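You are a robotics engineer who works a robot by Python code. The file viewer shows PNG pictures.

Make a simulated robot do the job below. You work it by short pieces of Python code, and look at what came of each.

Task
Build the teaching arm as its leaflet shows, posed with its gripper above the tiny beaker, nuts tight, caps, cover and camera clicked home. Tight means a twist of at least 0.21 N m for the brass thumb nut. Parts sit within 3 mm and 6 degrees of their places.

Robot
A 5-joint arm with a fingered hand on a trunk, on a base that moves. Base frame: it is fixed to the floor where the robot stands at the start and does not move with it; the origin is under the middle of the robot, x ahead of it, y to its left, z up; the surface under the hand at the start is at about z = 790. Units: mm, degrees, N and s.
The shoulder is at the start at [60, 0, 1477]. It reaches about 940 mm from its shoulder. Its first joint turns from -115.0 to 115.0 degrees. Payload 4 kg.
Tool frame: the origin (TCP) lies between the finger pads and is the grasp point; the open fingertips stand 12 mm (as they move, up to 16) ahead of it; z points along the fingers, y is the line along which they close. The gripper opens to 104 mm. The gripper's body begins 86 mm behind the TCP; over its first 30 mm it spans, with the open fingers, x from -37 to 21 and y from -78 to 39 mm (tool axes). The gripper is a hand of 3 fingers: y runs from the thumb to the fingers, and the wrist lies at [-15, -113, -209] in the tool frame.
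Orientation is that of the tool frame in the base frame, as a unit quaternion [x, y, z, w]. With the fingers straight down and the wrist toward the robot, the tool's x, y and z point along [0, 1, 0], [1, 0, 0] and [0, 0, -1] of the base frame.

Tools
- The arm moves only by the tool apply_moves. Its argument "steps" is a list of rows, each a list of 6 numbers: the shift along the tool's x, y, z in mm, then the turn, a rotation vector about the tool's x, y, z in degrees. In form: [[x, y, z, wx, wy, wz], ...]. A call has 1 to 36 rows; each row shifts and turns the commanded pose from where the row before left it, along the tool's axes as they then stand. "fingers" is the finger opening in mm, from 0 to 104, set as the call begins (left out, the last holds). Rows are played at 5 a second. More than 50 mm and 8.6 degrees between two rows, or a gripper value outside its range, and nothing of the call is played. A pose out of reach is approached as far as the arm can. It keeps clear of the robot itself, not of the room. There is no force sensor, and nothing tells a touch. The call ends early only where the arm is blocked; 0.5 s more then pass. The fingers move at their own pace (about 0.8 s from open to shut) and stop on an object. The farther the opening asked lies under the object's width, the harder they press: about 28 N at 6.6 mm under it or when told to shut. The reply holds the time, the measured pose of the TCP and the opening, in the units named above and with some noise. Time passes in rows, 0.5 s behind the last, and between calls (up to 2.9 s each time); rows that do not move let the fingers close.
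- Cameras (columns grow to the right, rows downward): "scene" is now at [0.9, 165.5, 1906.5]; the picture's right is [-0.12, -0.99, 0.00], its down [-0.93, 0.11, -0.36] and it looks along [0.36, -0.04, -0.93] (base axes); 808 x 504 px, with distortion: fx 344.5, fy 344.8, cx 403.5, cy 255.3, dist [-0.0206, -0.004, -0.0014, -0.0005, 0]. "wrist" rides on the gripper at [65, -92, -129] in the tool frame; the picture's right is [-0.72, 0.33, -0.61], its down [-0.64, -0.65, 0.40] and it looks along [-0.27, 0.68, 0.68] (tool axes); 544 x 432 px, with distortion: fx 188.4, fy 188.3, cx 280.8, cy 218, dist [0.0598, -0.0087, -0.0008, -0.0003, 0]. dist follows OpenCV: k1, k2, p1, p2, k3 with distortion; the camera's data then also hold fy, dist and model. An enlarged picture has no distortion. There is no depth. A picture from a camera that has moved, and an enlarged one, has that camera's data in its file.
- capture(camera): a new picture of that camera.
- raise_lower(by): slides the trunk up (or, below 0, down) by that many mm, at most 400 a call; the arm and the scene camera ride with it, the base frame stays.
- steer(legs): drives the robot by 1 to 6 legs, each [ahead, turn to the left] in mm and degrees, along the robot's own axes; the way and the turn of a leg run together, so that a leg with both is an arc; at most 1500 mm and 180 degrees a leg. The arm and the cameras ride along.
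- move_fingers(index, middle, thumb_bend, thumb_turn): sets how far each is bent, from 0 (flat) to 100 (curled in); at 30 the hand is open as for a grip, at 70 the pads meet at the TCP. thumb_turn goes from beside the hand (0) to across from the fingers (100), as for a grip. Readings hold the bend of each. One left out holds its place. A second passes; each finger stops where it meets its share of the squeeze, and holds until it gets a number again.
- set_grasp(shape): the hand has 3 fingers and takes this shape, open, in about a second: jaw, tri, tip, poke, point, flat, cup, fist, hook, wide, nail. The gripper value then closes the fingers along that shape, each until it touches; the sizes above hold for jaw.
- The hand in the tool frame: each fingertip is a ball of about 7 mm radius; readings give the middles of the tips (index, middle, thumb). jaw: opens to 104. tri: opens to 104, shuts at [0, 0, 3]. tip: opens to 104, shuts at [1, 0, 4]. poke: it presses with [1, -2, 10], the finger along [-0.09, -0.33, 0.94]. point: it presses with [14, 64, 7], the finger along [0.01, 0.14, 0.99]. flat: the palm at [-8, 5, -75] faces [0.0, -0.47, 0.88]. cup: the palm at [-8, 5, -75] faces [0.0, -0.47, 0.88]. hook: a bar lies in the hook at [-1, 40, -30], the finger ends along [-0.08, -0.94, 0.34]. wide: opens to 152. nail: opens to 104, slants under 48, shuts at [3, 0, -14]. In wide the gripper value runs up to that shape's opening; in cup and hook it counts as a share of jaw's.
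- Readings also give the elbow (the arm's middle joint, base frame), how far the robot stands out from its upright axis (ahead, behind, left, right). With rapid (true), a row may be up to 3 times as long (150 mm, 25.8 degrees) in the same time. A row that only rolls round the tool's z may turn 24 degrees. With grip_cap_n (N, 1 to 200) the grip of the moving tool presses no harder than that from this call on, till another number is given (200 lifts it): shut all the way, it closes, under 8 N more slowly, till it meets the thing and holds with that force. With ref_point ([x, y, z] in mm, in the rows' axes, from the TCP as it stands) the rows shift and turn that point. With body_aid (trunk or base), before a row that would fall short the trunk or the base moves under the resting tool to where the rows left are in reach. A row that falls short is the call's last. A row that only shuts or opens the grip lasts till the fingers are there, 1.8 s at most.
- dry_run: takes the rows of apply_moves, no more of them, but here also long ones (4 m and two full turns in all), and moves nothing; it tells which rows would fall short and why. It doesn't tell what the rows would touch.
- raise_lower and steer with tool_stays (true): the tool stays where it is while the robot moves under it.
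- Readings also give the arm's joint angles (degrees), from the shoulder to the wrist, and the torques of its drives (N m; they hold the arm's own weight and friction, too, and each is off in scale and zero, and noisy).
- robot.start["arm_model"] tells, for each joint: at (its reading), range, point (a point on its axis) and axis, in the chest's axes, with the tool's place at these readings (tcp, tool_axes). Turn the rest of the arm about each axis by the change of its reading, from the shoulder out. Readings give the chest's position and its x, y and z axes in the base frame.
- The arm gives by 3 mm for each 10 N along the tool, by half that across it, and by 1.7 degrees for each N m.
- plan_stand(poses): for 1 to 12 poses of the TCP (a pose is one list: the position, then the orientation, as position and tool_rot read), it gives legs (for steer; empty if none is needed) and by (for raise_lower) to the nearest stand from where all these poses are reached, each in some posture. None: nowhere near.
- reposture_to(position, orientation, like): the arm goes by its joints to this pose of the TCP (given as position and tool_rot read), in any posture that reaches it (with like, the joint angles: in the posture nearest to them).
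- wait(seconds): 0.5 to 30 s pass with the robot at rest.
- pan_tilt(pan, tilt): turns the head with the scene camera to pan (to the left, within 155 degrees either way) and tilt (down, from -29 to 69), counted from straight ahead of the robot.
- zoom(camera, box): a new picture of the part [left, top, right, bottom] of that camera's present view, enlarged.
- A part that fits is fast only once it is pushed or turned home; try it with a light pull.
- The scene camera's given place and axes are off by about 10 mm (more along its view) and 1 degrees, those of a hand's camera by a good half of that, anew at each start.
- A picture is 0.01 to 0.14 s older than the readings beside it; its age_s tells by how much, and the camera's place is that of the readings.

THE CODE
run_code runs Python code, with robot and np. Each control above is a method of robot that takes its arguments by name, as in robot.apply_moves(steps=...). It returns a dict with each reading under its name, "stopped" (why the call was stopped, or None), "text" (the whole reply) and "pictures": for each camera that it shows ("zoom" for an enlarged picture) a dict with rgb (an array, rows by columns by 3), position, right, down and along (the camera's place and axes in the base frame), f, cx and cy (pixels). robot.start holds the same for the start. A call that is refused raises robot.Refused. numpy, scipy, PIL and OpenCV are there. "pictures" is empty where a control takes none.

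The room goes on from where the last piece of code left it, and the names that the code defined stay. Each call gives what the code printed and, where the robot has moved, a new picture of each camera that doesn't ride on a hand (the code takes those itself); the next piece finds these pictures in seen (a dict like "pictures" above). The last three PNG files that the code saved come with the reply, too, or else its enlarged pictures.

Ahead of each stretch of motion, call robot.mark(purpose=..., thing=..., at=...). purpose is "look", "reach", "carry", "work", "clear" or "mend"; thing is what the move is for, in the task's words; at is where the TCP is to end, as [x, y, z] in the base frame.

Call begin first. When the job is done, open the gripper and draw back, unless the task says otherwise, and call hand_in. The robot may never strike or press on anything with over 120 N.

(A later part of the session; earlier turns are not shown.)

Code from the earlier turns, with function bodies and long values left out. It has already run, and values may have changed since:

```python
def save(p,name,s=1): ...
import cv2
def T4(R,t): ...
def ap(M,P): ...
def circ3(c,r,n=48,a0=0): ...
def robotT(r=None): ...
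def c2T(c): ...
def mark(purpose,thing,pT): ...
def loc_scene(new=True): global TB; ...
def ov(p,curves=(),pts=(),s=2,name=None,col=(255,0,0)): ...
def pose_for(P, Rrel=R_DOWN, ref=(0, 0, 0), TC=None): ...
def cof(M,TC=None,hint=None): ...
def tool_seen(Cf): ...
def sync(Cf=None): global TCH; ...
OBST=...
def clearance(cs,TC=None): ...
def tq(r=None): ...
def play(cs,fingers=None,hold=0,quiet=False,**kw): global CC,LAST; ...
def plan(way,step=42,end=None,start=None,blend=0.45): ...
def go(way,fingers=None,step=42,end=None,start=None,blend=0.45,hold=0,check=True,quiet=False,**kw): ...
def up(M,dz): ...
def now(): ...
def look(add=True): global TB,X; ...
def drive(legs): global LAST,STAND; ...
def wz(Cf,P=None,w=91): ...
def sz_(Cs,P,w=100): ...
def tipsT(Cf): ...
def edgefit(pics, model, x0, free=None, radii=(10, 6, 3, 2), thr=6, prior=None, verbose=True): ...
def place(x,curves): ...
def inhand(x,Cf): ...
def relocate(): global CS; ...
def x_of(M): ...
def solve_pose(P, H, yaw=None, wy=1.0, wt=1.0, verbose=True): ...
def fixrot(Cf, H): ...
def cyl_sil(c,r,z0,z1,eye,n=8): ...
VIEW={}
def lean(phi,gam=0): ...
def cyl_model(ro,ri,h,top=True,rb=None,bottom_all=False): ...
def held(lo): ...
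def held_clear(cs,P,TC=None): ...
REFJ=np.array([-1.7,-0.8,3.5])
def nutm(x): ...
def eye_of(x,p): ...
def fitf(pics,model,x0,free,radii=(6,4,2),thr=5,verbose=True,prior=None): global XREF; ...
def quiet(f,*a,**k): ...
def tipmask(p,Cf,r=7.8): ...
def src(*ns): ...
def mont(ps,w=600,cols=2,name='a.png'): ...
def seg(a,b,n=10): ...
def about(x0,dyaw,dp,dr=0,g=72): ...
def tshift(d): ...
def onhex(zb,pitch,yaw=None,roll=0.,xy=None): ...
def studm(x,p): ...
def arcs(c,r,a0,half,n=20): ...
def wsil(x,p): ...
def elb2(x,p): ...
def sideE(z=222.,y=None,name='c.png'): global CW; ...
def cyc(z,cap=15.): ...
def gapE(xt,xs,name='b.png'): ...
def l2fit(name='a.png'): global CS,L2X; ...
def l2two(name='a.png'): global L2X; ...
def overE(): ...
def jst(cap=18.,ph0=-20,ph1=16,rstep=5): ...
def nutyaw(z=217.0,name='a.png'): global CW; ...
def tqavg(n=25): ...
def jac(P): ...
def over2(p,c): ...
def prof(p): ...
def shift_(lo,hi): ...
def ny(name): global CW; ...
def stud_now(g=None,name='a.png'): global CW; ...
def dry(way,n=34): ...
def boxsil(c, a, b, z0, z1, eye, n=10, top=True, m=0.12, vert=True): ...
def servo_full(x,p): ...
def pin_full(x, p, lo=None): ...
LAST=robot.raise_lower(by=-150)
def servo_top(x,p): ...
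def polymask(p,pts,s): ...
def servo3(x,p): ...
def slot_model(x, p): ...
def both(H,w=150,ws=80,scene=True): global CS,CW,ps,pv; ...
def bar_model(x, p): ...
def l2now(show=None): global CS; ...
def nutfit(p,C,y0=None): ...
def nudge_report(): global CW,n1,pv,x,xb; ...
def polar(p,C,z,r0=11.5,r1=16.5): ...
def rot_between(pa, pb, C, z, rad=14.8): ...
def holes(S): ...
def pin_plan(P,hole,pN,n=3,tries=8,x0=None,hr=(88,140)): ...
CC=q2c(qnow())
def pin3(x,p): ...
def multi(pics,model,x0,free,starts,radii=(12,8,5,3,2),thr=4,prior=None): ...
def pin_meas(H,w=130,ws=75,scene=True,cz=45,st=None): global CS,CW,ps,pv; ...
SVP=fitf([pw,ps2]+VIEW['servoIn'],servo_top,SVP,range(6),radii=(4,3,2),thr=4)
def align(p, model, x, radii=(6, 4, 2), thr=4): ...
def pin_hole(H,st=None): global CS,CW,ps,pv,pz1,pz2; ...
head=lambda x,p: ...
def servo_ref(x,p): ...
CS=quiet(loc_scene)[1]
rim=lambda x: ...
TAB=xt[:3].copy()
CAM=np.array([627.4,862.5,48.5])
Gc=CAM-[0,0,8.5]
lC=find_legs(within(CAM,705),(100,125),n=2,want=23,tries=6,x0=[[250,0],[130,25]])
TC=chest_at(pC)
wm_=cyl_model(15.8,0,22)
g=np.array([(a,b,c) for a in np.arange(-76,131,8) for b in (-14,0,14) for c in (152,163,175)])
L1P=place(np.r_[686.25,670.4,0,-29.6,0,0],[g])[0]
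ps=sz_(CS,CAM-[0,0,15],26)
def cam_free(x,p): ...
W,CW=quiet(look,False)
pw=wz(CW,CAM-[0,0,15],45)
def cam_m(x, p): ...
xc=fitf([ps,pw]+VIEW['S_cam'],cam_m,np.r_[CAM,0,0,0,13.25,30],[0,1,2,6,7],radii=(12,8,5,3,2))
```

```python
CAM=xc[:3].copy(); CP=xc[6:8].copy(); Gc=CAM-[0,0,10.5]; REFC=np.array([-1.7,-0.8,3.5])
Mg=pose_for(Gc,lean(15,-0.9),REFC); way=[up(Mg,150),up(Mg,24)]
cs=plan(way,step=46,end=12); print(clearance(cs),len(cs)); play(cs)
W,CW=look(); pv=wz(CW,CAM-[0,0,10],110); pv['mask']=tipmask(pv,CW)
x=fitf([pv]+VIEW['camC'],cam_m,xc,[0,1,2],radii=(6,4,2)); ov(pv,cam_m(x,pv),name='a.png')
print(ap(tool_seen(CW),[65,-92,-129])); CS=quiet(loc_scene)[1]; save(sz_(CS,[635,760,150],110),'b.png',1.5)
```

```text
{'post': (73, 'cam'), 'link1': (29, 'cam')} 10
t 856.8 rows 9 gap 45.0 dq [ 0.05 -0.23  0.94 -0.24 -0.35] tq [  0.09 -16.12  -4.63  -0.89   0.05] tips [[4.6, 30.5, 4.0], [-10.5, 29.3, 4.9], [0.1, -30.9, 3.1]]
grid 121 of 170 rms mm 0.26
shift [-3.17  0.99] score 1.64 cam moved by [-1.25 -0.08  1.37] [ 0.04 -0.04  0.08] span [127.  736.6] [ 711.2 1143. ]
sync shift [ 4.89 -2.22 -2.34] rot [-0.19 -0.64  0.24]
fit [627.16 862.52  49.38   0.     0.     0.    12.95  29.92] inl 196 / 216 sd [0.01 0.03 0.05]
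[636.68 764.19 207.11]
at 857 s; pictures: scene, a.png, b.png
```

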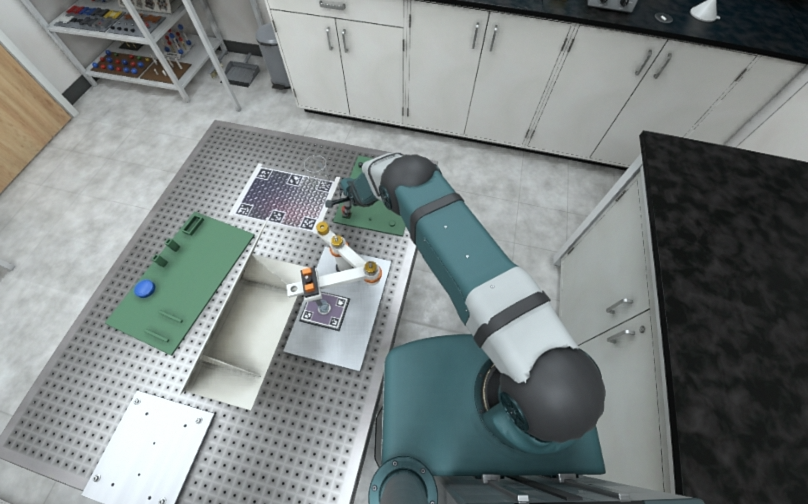

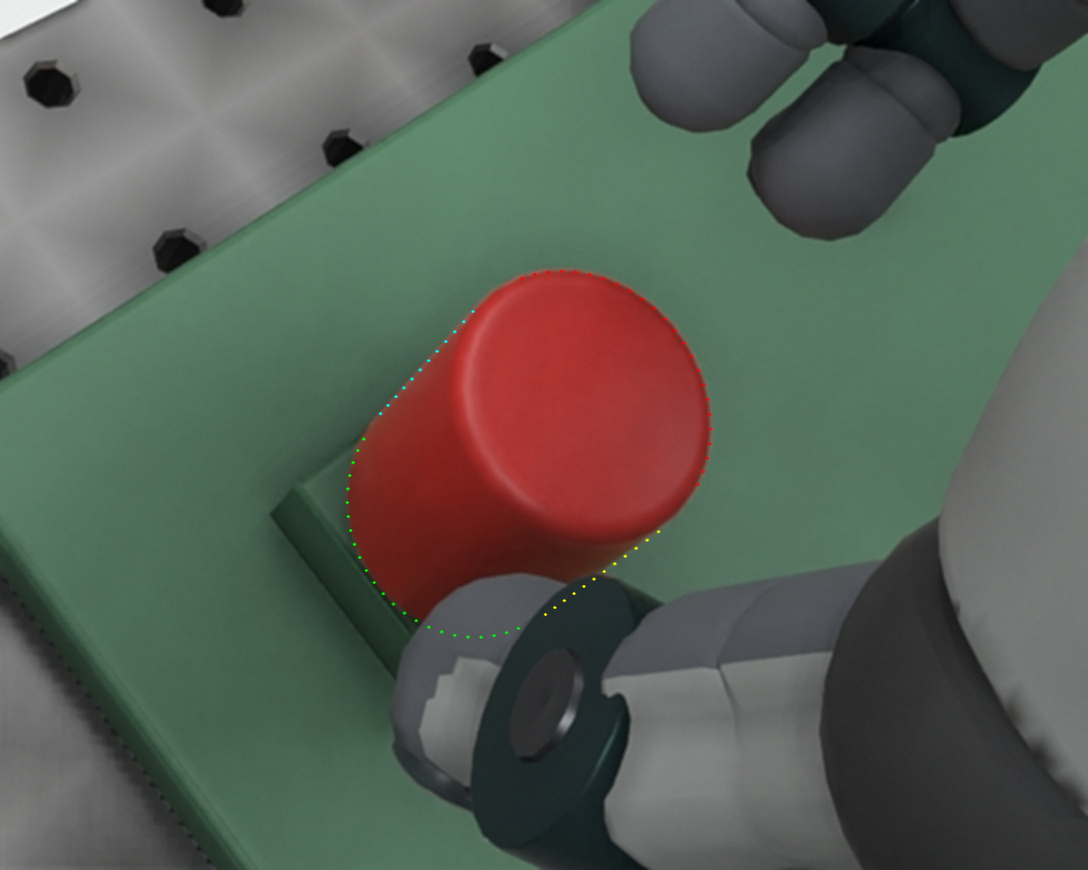

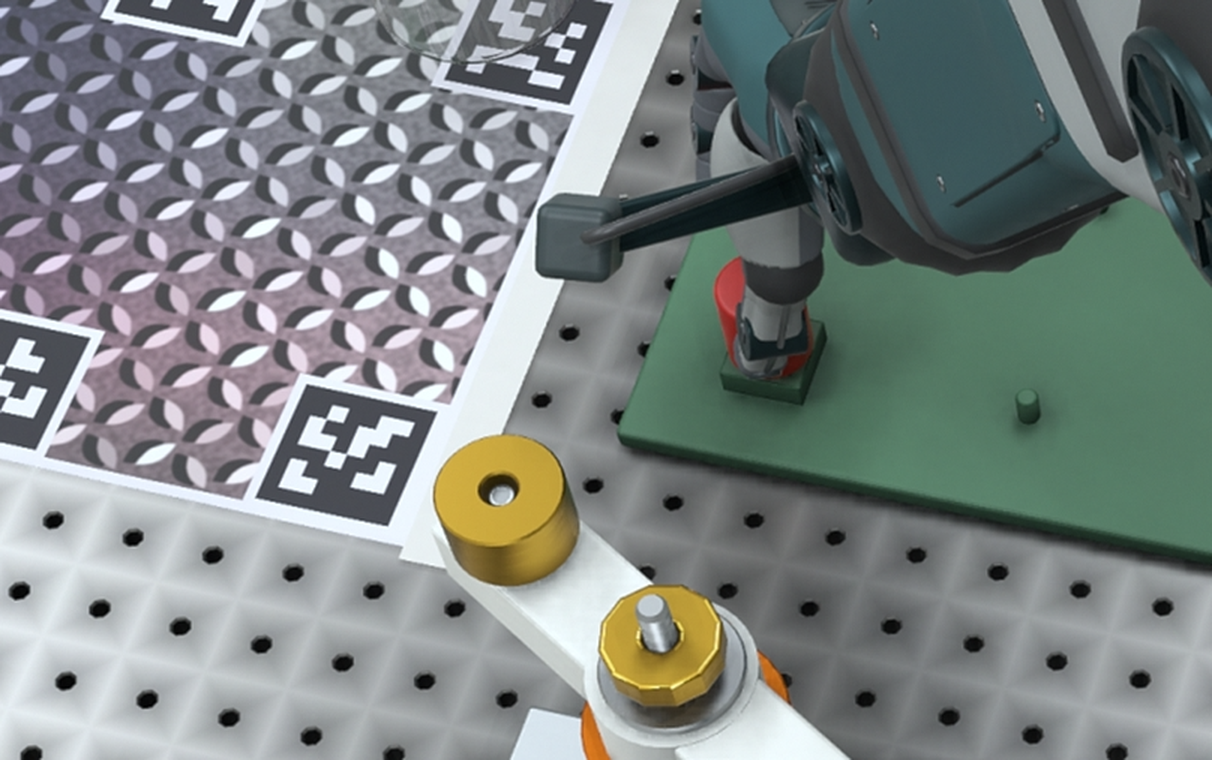

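```python
Mg=pose_for(Gc,lean(15,-0.9),REFC); go([Mg],step=11,end=6,quiet=True)
W,CW=quiet(look,False); e=Gc-ap(tool_seen(CW),REFC); print('to trim',e); assert np.abs(e).max()<3.5
play([CC,cof(tshift(e))],fingers=0,hold=3,grip_cap_n=14.0)
W,CW=quiet(look,False); print('tips',tipsT(CW))
pv=wz(CW,CAM-[0,0,12],110); pv['mask']=tipmask(pv,CW); CS=quiet(loc_scene)[1]; ps=sz_(CS,CAM-[0,0,15],30); ps['mask']=tipmask(ps,CW,9)
x=fitf([pv,ps],cam_m,xc,range(6)[:3],radii=(8,5,3,2),thr=4,prior=[3,3,.3,3,1,1,1,1]); ov(pv,cam_m(x,pv),name='a.png'); ov(ps,cam_m(x,ps),s=1.5,name='b.png'); Hc=fixrot(CW,inhand(x,CW)); print(x_of(Hc))
```

```text
to trim [ 0.    0.38 -0.23]
t 860.0 rows 4 gap 17.6 dq [ 0.12 -0.45  1.36 -0.44 -0.35] tq [ -0.2  -15.56  -5.07  -0.75   0.08] tips [[6.4, 15.4, 4.4], [-11.7, 14.5, 3.8], [0.3, -17.4, 3.3]]
tips [[613.97 874.46  39.97]
 [630.52 880.76  36.02]
 [632.78 846.9   39.23]]
fit [627.1  863.17  48.97   0.     0.     0.    12.95  29.92] inl 43 / 144 sd [0.04 0.08 0.11]
[  1.48  -0.08  -6.3   22.89  -5.1  165.85]
at 860 s; pictures: scene, a.png, b.png
```

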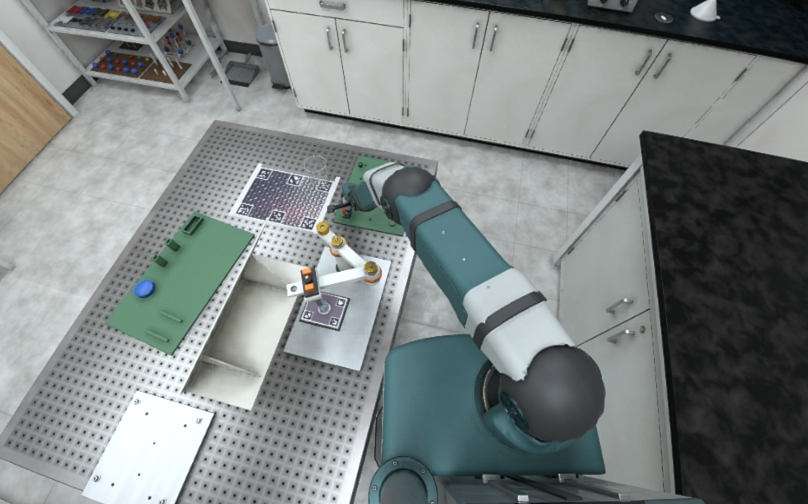

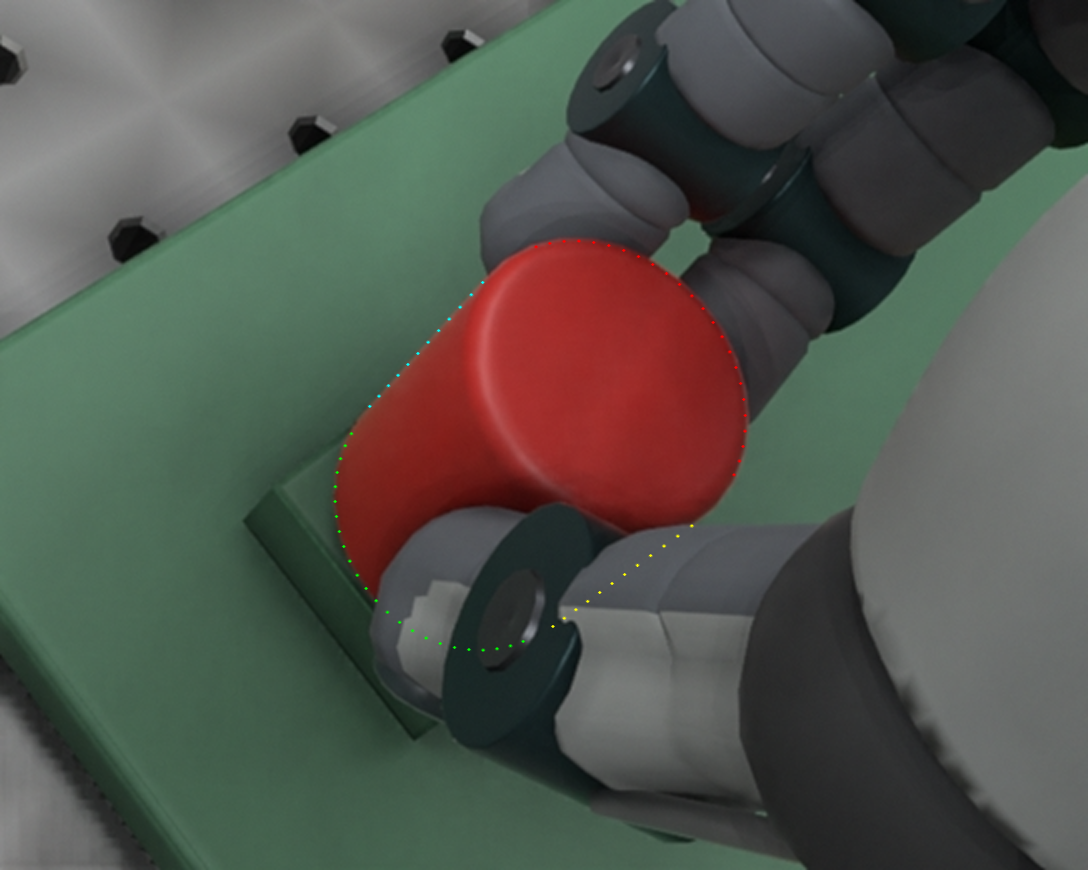

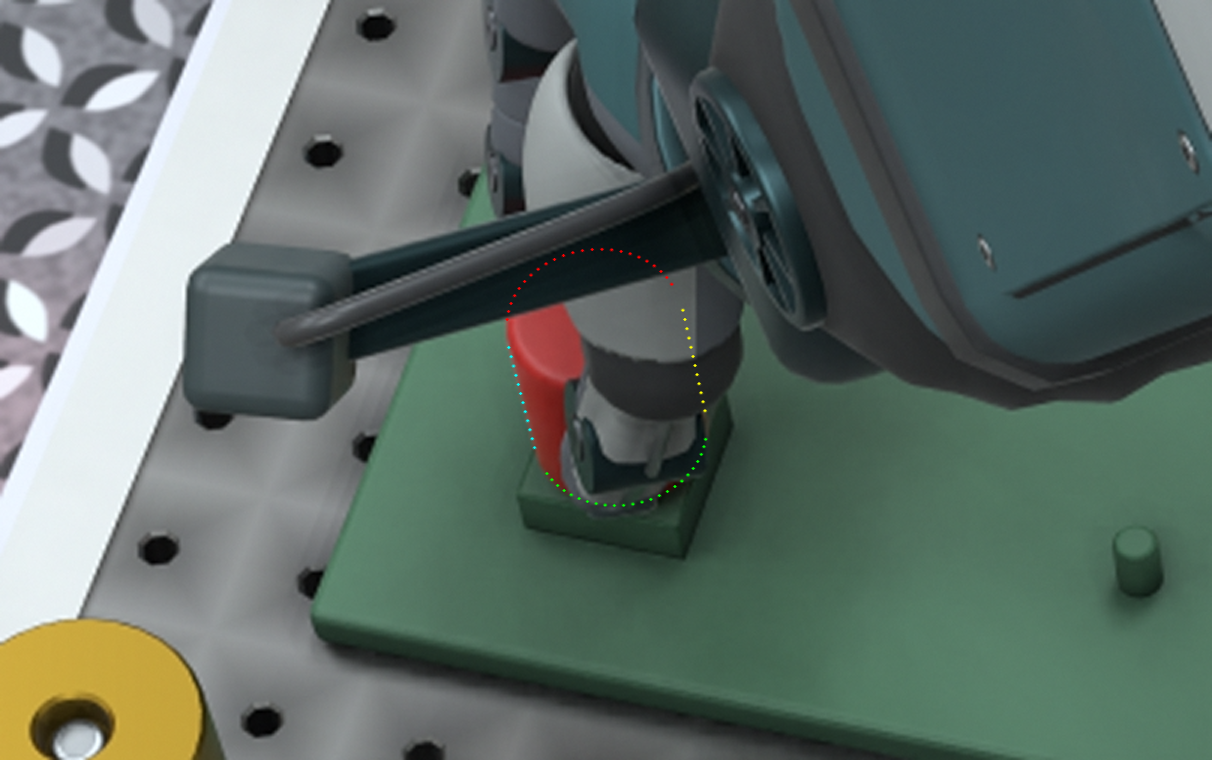

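```python
Mq=solve_pose(TAB+[0,0,40.7+10],Hc); mark('carry','red camera',up(Mq,-20.7)[:3,3])
way=[cof(tshift([0,0,25])),cof(tshift([0,0,245])),cof(up(Mq,70)),cof(Mq)]
cs=plan(way,step=46,start=8,end=8,blend=0.35); Pt=ap(Hc,np.vstack([circ3([0,0,-30],13,8),circ3([0,0,-41],8,8)])); print(clearance(cs),held_clear(cs,Pt),len(cs))
print(np.array([(TCH@c2T(c))[:3,3] for c in cs]).round())
```

```text
part [630.98 513.99 242.71  26.98   0.    -0.  ] hand tilt [15.   -0.91]
{'leaflet': (80, 'palm'), 'post': (66, 'cam'), 'bigbeaker': (118, 'palm'), 'link1': (25, 'cam'), 'link2': (75, 'palm'), 'servo': (43, 'palm')} {'leaflet': 64, 'post': 98, 'bigbeaker': 142, 'beaker': 143, 'link1': 64, 'link2': 11, 'servo': 14} 17
[[627. 863.  43.]
 [627. 863.  58.]
 [627. 863.  89.]
 [627. 863. 133.]
 [627. 863. 178.]
 [627. 863. 223.]
 [622. 847. 265.]
 [614. 810. 287.]
 [606. 766. 292.]
 [602. 721. 295.]
 [602. 676. 297.]
 [605. 631. 299.]
 [611. 586. 302.]
 [622. 542. 304.]
 [631. 514. 283.]
 [631. 514. 252.]
 [631. 514. 236.]]
at 860 s; pictures: none, as the robot has not moved
```

```python
play(cs); held(12)
def tab_ref(x,p):
    eye=eye_of(x,p); s=np.sign(eye[1])
    return place(x[:6],[circ3([0,0,0],8.55,32),seg([-14,-s*14.9,0],[14,-s*14.9,0],10),seg([16,-12,0],[16,12,0],10)])
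TABX=np.r_[TAB,SVP[3]-90,0,0]
def cam_meas(H,peg=True,free=(0,1,2,4,5),w=110):
    global CW,CS,pv,ps
    W,CW=quiet(look,False); x0=np.r_[x_of(now()@H),CP]; CS=quiet(loc_scene)[1]
    pv=wz(CW,x0[:3]-[0,0,22],w); pv['mask']=tipmask(pv,CW); ps=sz_(CS,x0[:3]-[0,0,24],45); ps['mask']=tipmask(ps,CW,9)
    x=multi([pv,ps],cam_m,x0,list(free),[np.array([0,0,0,0,a_,b_]) for a_,b_ in ((0,0),(2,0),(-2,0),(0,2),(0,-2))],radii=(10,6,4,3,2),prior=[2,2,.5,1,3,3,1,1])
    ov(pv,cam_m(x,pv)+tab_ref(TABX,pv),name='a.png'); ov(ps,cam_m(x,ps)+tab_ref(TABX,ps),s=1.5,name='b.png')
    print('peg end rel. hole',place(x[:6],[[[0,0,-40.7]]])[0][0]-TAB); return x,fixrot(CW,inhand(x,CW))
x,Hc=cam_meas(Hc); print(x_of(Hc))
```

```text
t 863.8 rows 16 gap 17.2 dq [ 0.   -0.63  0.97  0.13 -0.05] tq [ -0.35 -11.55  -2.9   -0.69   0.05] tips [[6.4, 15.4, 4.4], [-11.7, 14.5, 3.8], [0.0, -16.4, 2.9]]
fit [630.8  515.2  245.9   26.98  -2.02   1.    12.95  29.92] inl 44 / 144 sd [0.17 0.15 0.14 0.48 0.26]
peg end rel. hole [-0.17 -0.38 13.22]
[  1.38   0.49  -6.67  23.38  -3.14 166.88]
at 864 s; pictures: scene, a.png, b.png
```

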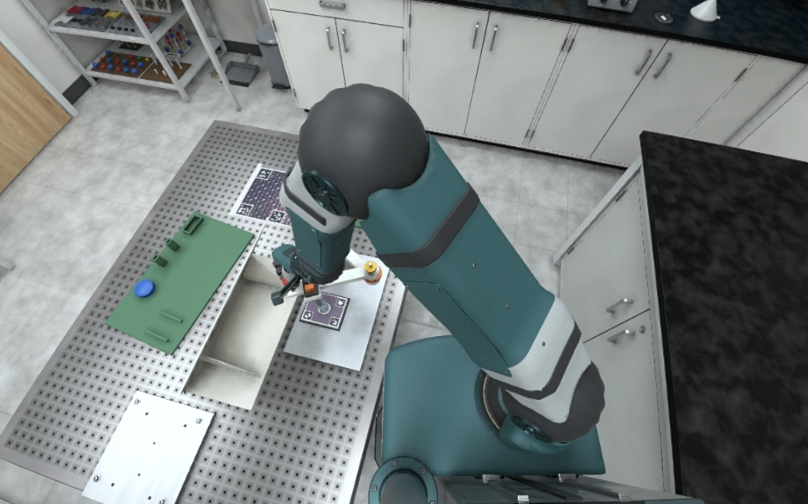

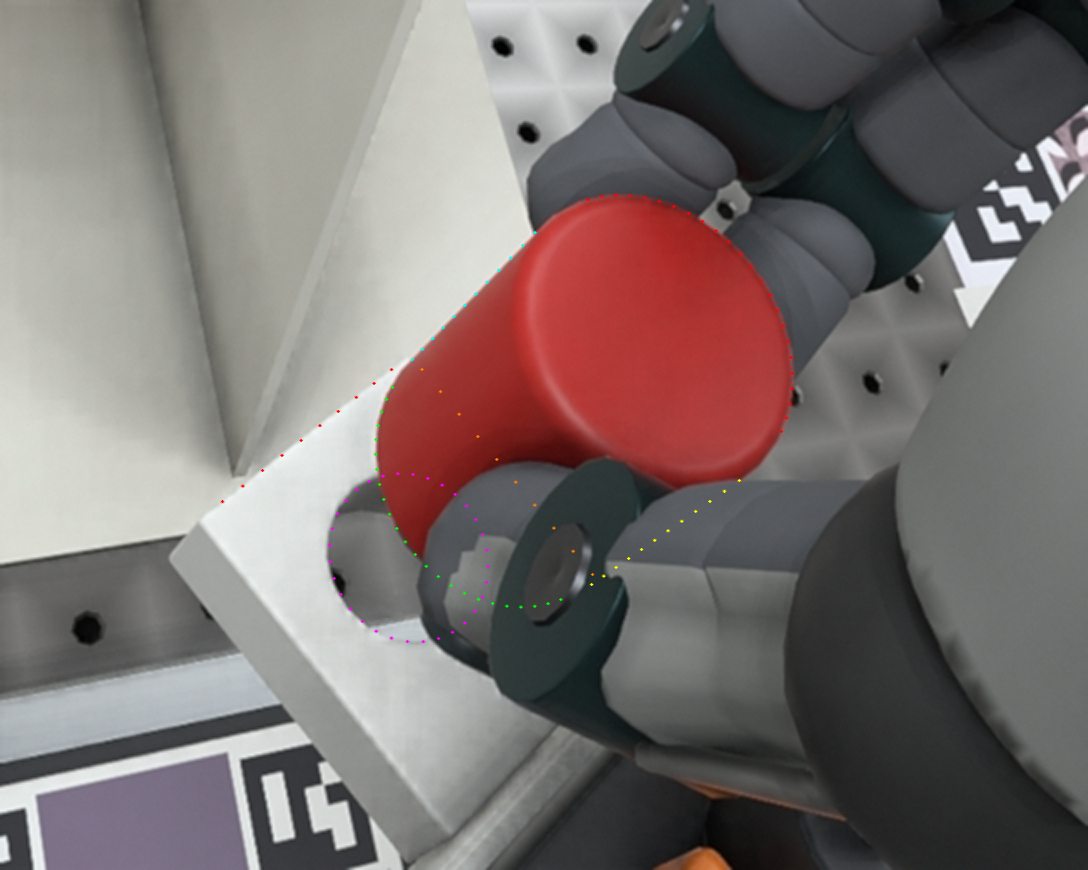

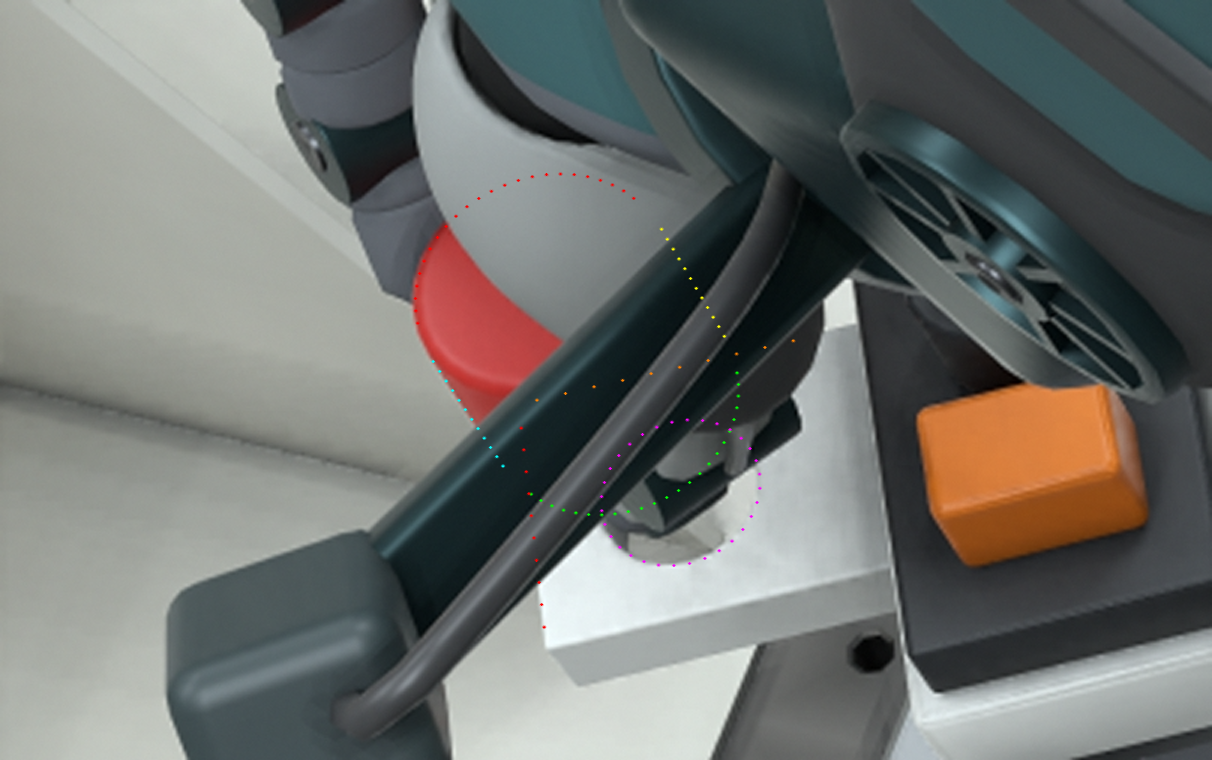

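```python
def redmask(p,grow=5):
    im=p['rgb'].astype(int); m=((im[...,0]>1.6*im[...,1]+15)&(im[...,0]>1.6*im[...,2]+15)&(abs(im[...,1]-im[...,2])<18)).astype(np.uint8); return cv2.dilate(m,np.ones((2*grow+1,2*grow+1),np.uint8))>0
def scene_ok(p):
    # only edges between the red body and a light background count
    im=cv2.GaussianBlur(p['rgb'],(0,0),1).astype(int); light=(im.min(2)>150).astype(np.uint8)
    return redmask(p,6)&(cv2.dilate(light,np.ones((13,13),np.uint8))>0)
def cam_meas(H,free=(0,1,2,4,5),w=110,zp=.4):
    global CW,CS,pv,ps
    W,CW=quiet(look,False); x0=np.r_[x_of(now()@H),CP]; CS=quiet(loc_scene)[1]
    pv=wz(CW,x0[:3]-[0,0,22],w); pv['mask']=tipmask(pv,CW); ps=sz_(CS,x0[:3]-[0,0,24],45); ps['mask']=~scene_ok(ps)
    x=multi([pv,ps],cam_m,x0,list(free),[np.array([0,0,0,0,a_,b_]) for a_,b_ in ((0,0),(2,0),(-2,0),(0,2),(0,-2))],radii=(10,6,4,3,2),prior=[2,2,zp,1,3,3,1,1])
    ov(pv,cam_m(x,pv)+tab_ref(TABX,pv),name='a.png'); ov(ps,cam_m(x,ps)+tab_ref(TABX,ps),s=1.5,name='b.png')
    print('peg end rel. hole',place(x[:6],[[[0,0,-40.7]]])[0][0]-TAB); return x,fixrot(CW,inhand(x,CW))
x,Hc=cam_meas(Hc)
Ht=Hc@T4(np.eye(3),[0,0,-40.7]); M=solve_pose(TAB+[0,0,2.0],Ht)
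go([M],step=5,quiet=True,hold=1); print(LAST['fingertips'],LAST['finger_gap'],tq()); t0=tq().copy()
x,Hc=cam_meas(Hc)
```

```text
fit [630.65 515.3  245.94  26.98  -2.46   0.86  12.95  29.92] inl 44 / 144 sd [0.11 0.12 0.12 0.41 0.18]
peg end rel. hole [-0.08 -0.52 13.27]
part [630.98 513.99 194.01  29.84   0.     0.  ] hand tilt [13.22 -2.84]
[[6.4, 15.4, 4.4], [-11.7, 14.5, 3.8], [0.0, -16.4, 2.9]] 17.2 [  0.27 -11.86  -2.85  -0.76   0.1 ]
fit [630.02 513.69 233.12  29.83  -0.22  -0.06  12.95  29.92] inl 42 / 144 sd [0.2  0.17 0.13 0.61 0.28]
peg end rel. hole [-0.85 -0.41  0.42]
at 865 s; pictures: scene, a.png, b.png
```

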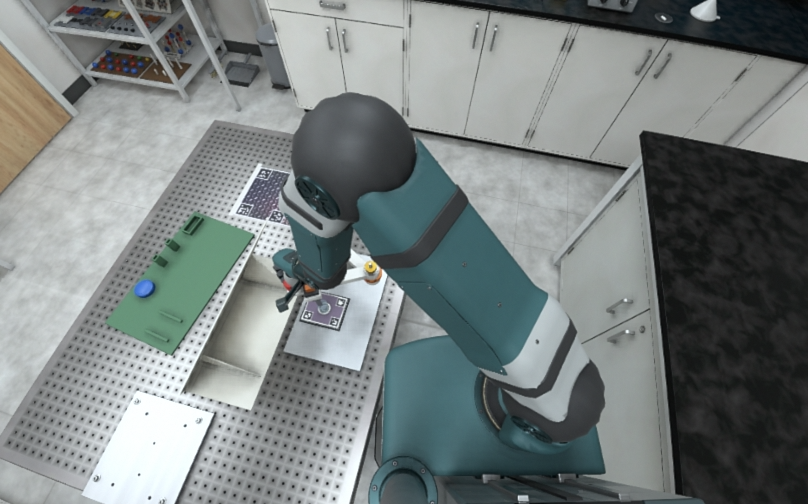

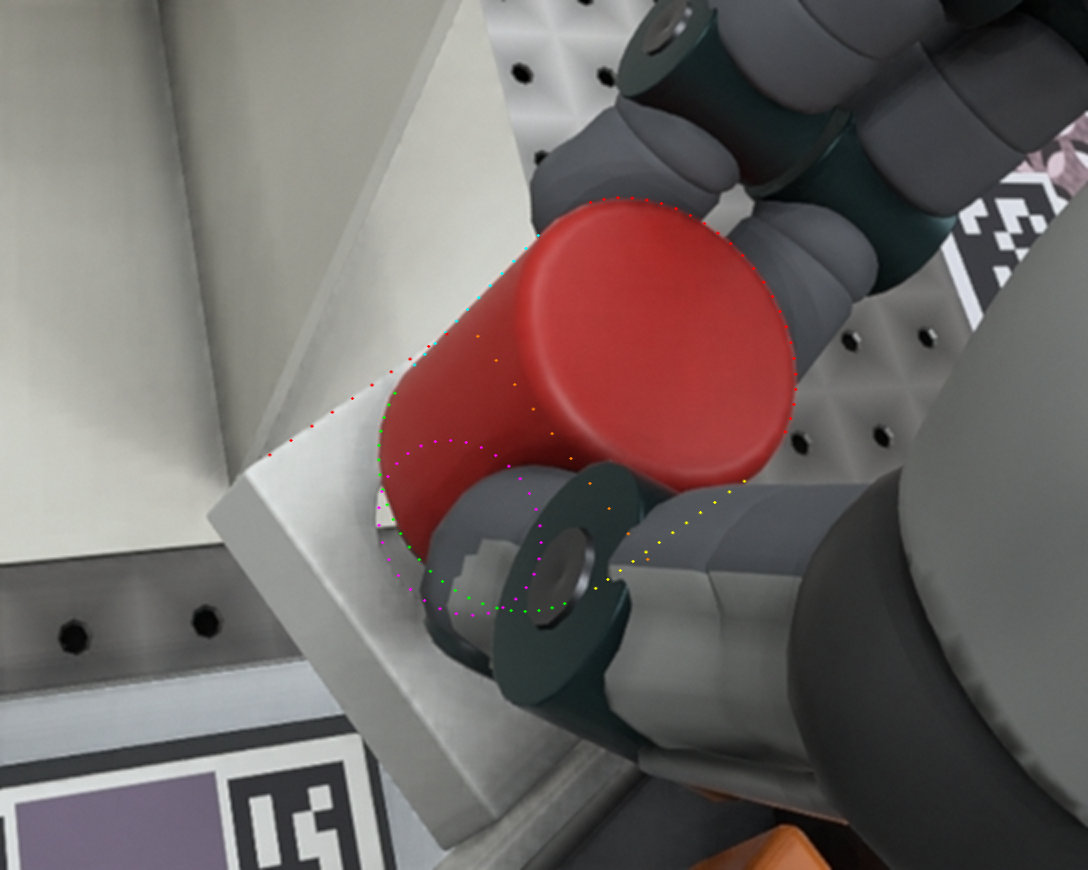

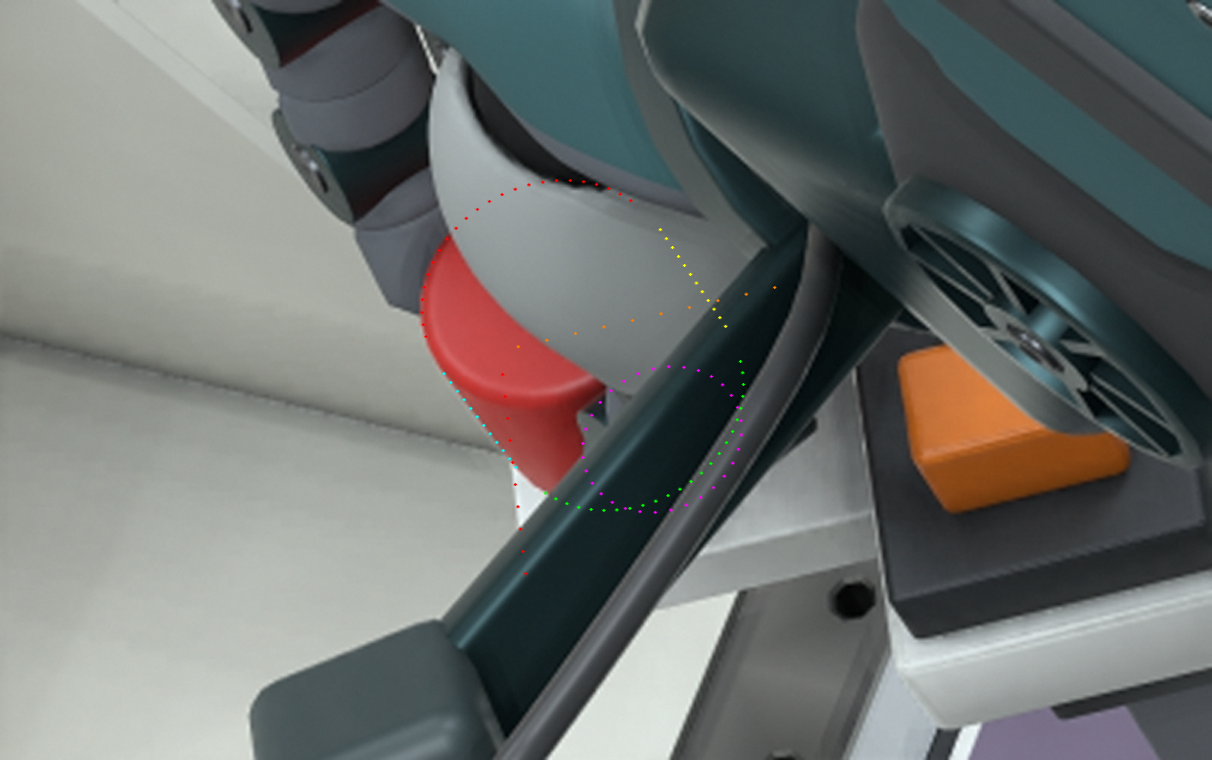

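```python
def force(t0_,P=None):
    J=jac(now()[:3,3] if P is None else P); return np.linalg.lstsq(J[:3,:3],(tq()-t0_)[:3],rcond=None)[0]
dd=np.array([0.8,0.35,0]); play([CC]+[cof(tshift(dd+[0,0,z_])) for z_ in (0,-1.5,-3.8,-6)],quiet=True); print('force',force(t0),LAST['fingertips'],LAST['finger_gap'])
x,Hc=cam_meas(Hc,zp=1.0)
```

```text
force [-0.46 -0.48 -1.15] [[6.4, 15.4, 4.4], [-11.7, 14.5, 3.8], [0.9, -17.0, 2.8]] 17.4
fit [630.7  514.19 227.66  29.76  -0.37   0.11  12.95  29.92] inl 44 / 144 sd [0.17 0.19 0.18 0.52 0.2 ]
peg end rel. hole [-0.21 -0.06 -5.04]
at 866 s; pictures: scene, a.png, b.png
```

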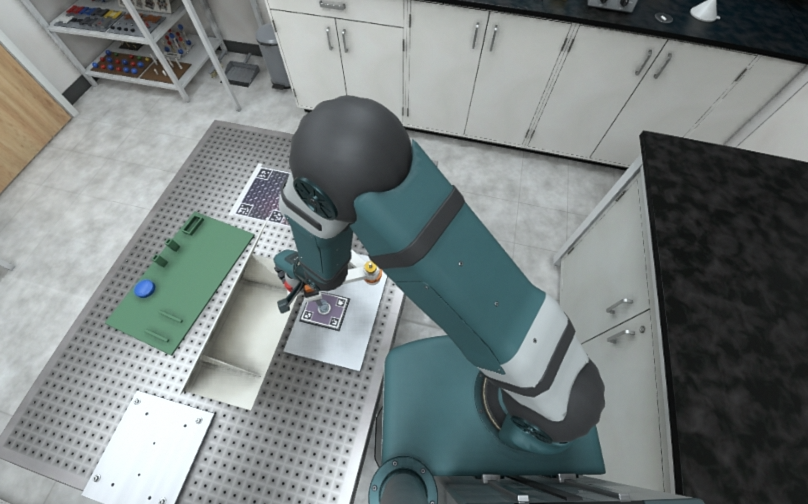

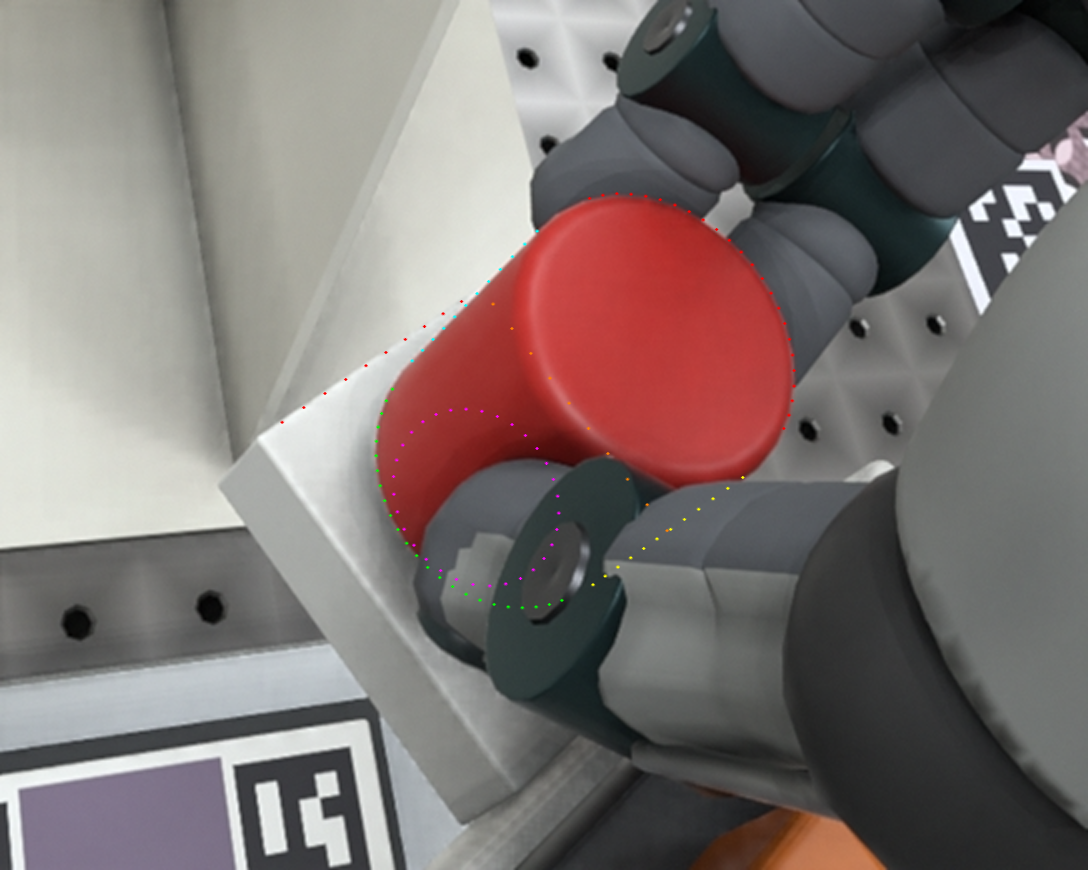

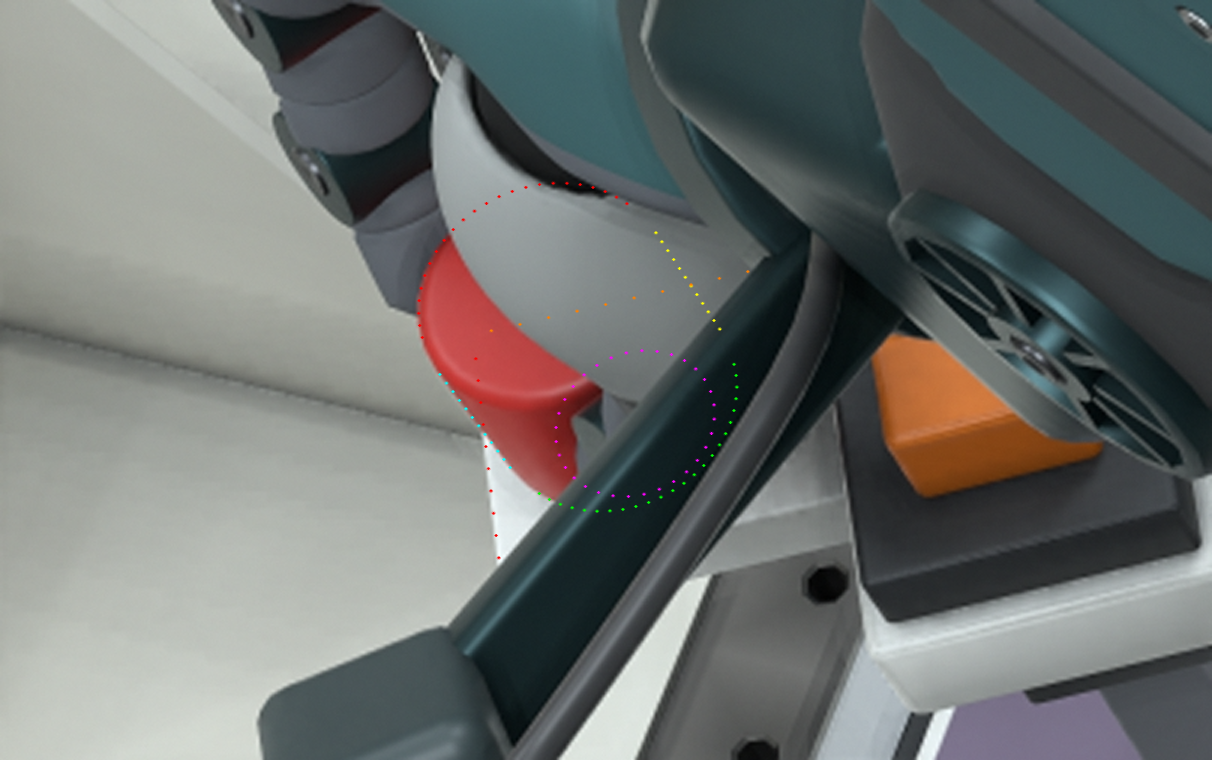

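```python
mark('work','red camera (click home)',now()[:3,3]-[0,0,9])
def tab_now():
    # the tab's end and side as the wrist camera sees them; only its height is free
    m=lambda x,p: place(x[:6],[seg([16,-13,0],[16,13,0],12),seg([8,-14.9,0],[15,-14.9,0],6),seg([-10,15,-12.3],[14,15,-12.3],12)])
    v=edgefit([pv],m,TABX,free=[2],radii=(12,8,5,3,2),thr=3,verbose=False); return v[2]
z0_=tab_now()
play([CC]+[cof(tshift([0.1,0,z_])) for z_ in (-2,-4,-6,-7.5,-8.7)],quiet=True,hold=1,grip_cap_n=22.0); print('force',force(t0),LAST['fingertips'],LAST['finger_gap'])
x,Hc=cam_meas(Hc,zp=1.5); print('tab z',z0_,tab_now(),x_of(Hc)[:3])
```

```text
force [ 0.3  -0.81 -2.69] [[6.4, 15.4, 4.4], [-10.4, 14.0, 3.5], [0.2, -17.4, 3.1]] 16.3
fit [629.12 515.45 218.23  29.77  -2.44  -0.31  12.95  29.92] inl 43 / 144 sd [0.13 0.15 0.16 0.4  0.18]
peg end rel. hole [ -0.82   0.07 -14.44]
tab z 193.01456390515978 191.68254369672448 [ 0.66  2.41 -5.34]
at 867 s; pictures: scene, a.png, b.png
```

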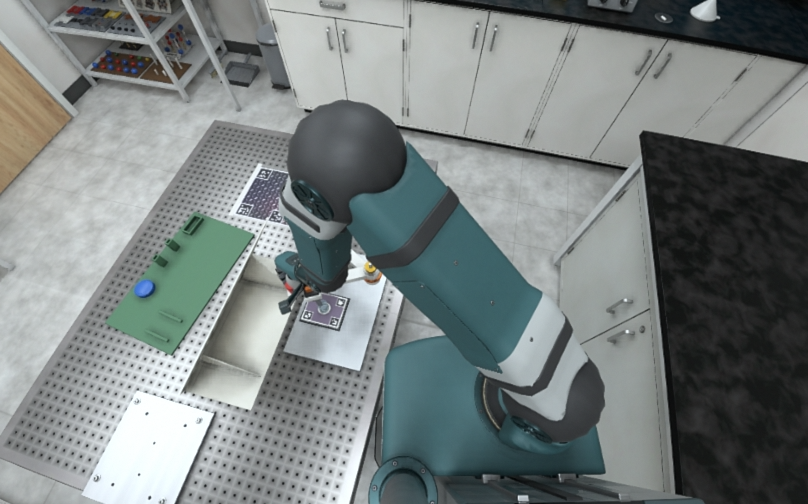

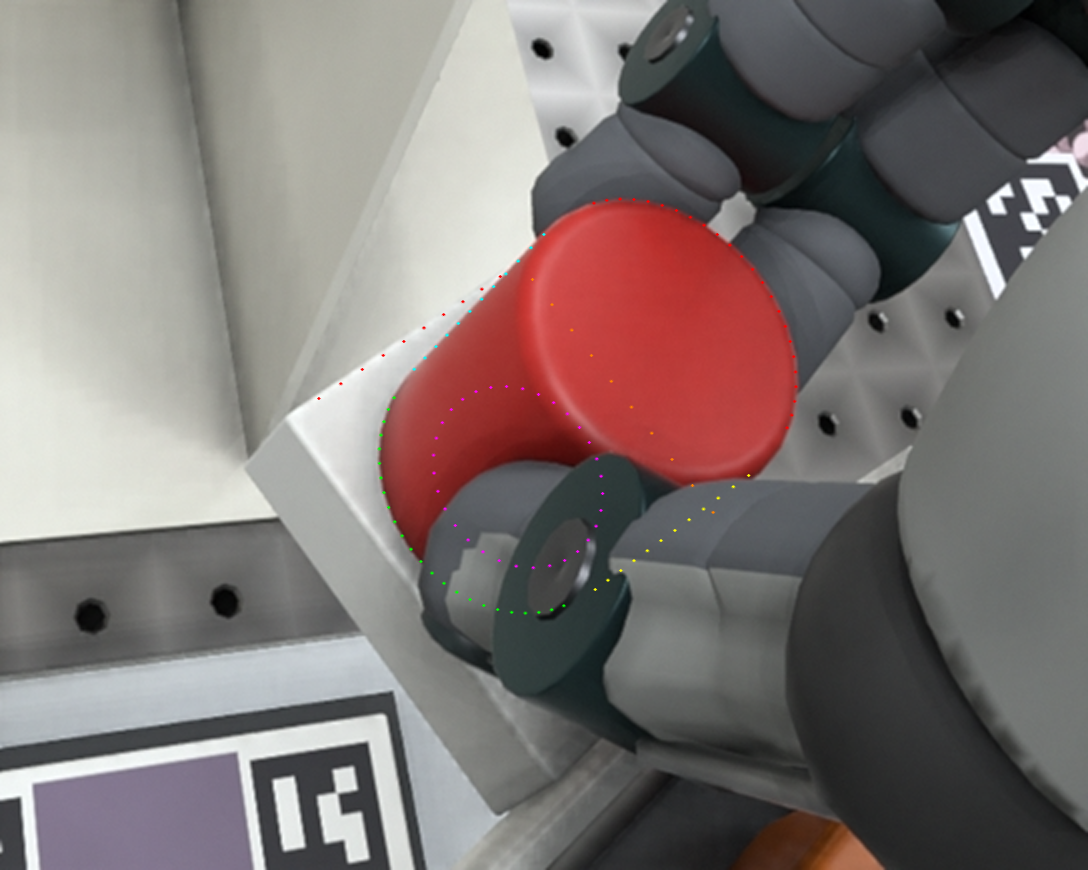

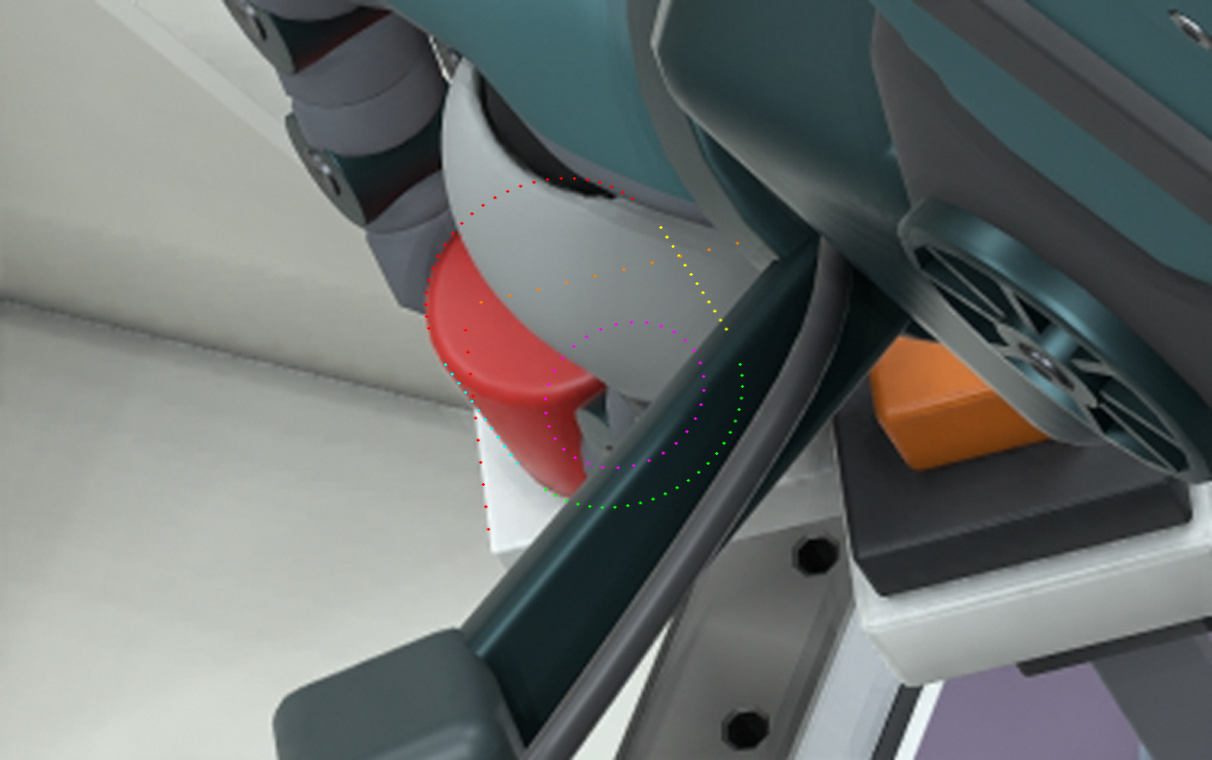

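```python
ZP=now()[2,3]+8.7-5.7   # commanded height at which the camera just meets its seat
play([CC]+[cof(tshift([0,0,z_])) for z_ in (-2,-4,-6)],quiet=True,hold=1); print('force',force(t0),LAST['fingertips'],LAST['finger_gap'])
x,Hc=cam_meas(Hc,zp=1.5); print('tab z',tab_now(),x_of(Hc)[:3],'tool z',tool_seen(CW)[2,3])
```

```text
force [ 1.29 -2.25 -6.97] [[6.4, 15.4, 4.4], [-10.4, 14.0, 3.5], [1.1, -16.9, 2.9]] 16.4
fit [629.56 514.64 218.16  29.76  -0.91  -0.4   12.95  29.92] inl 45 / 144 sd [0.16 0.19 0.16 0.48 0.19]
peg end rel. hole [ -0.85   0.24 -14.54]
tab z 191.07862006639743 [ 1.37  1.44 -6.66] tool z 211.30681972271532
at 868 s; pictures: scene, a.png, b.png
```

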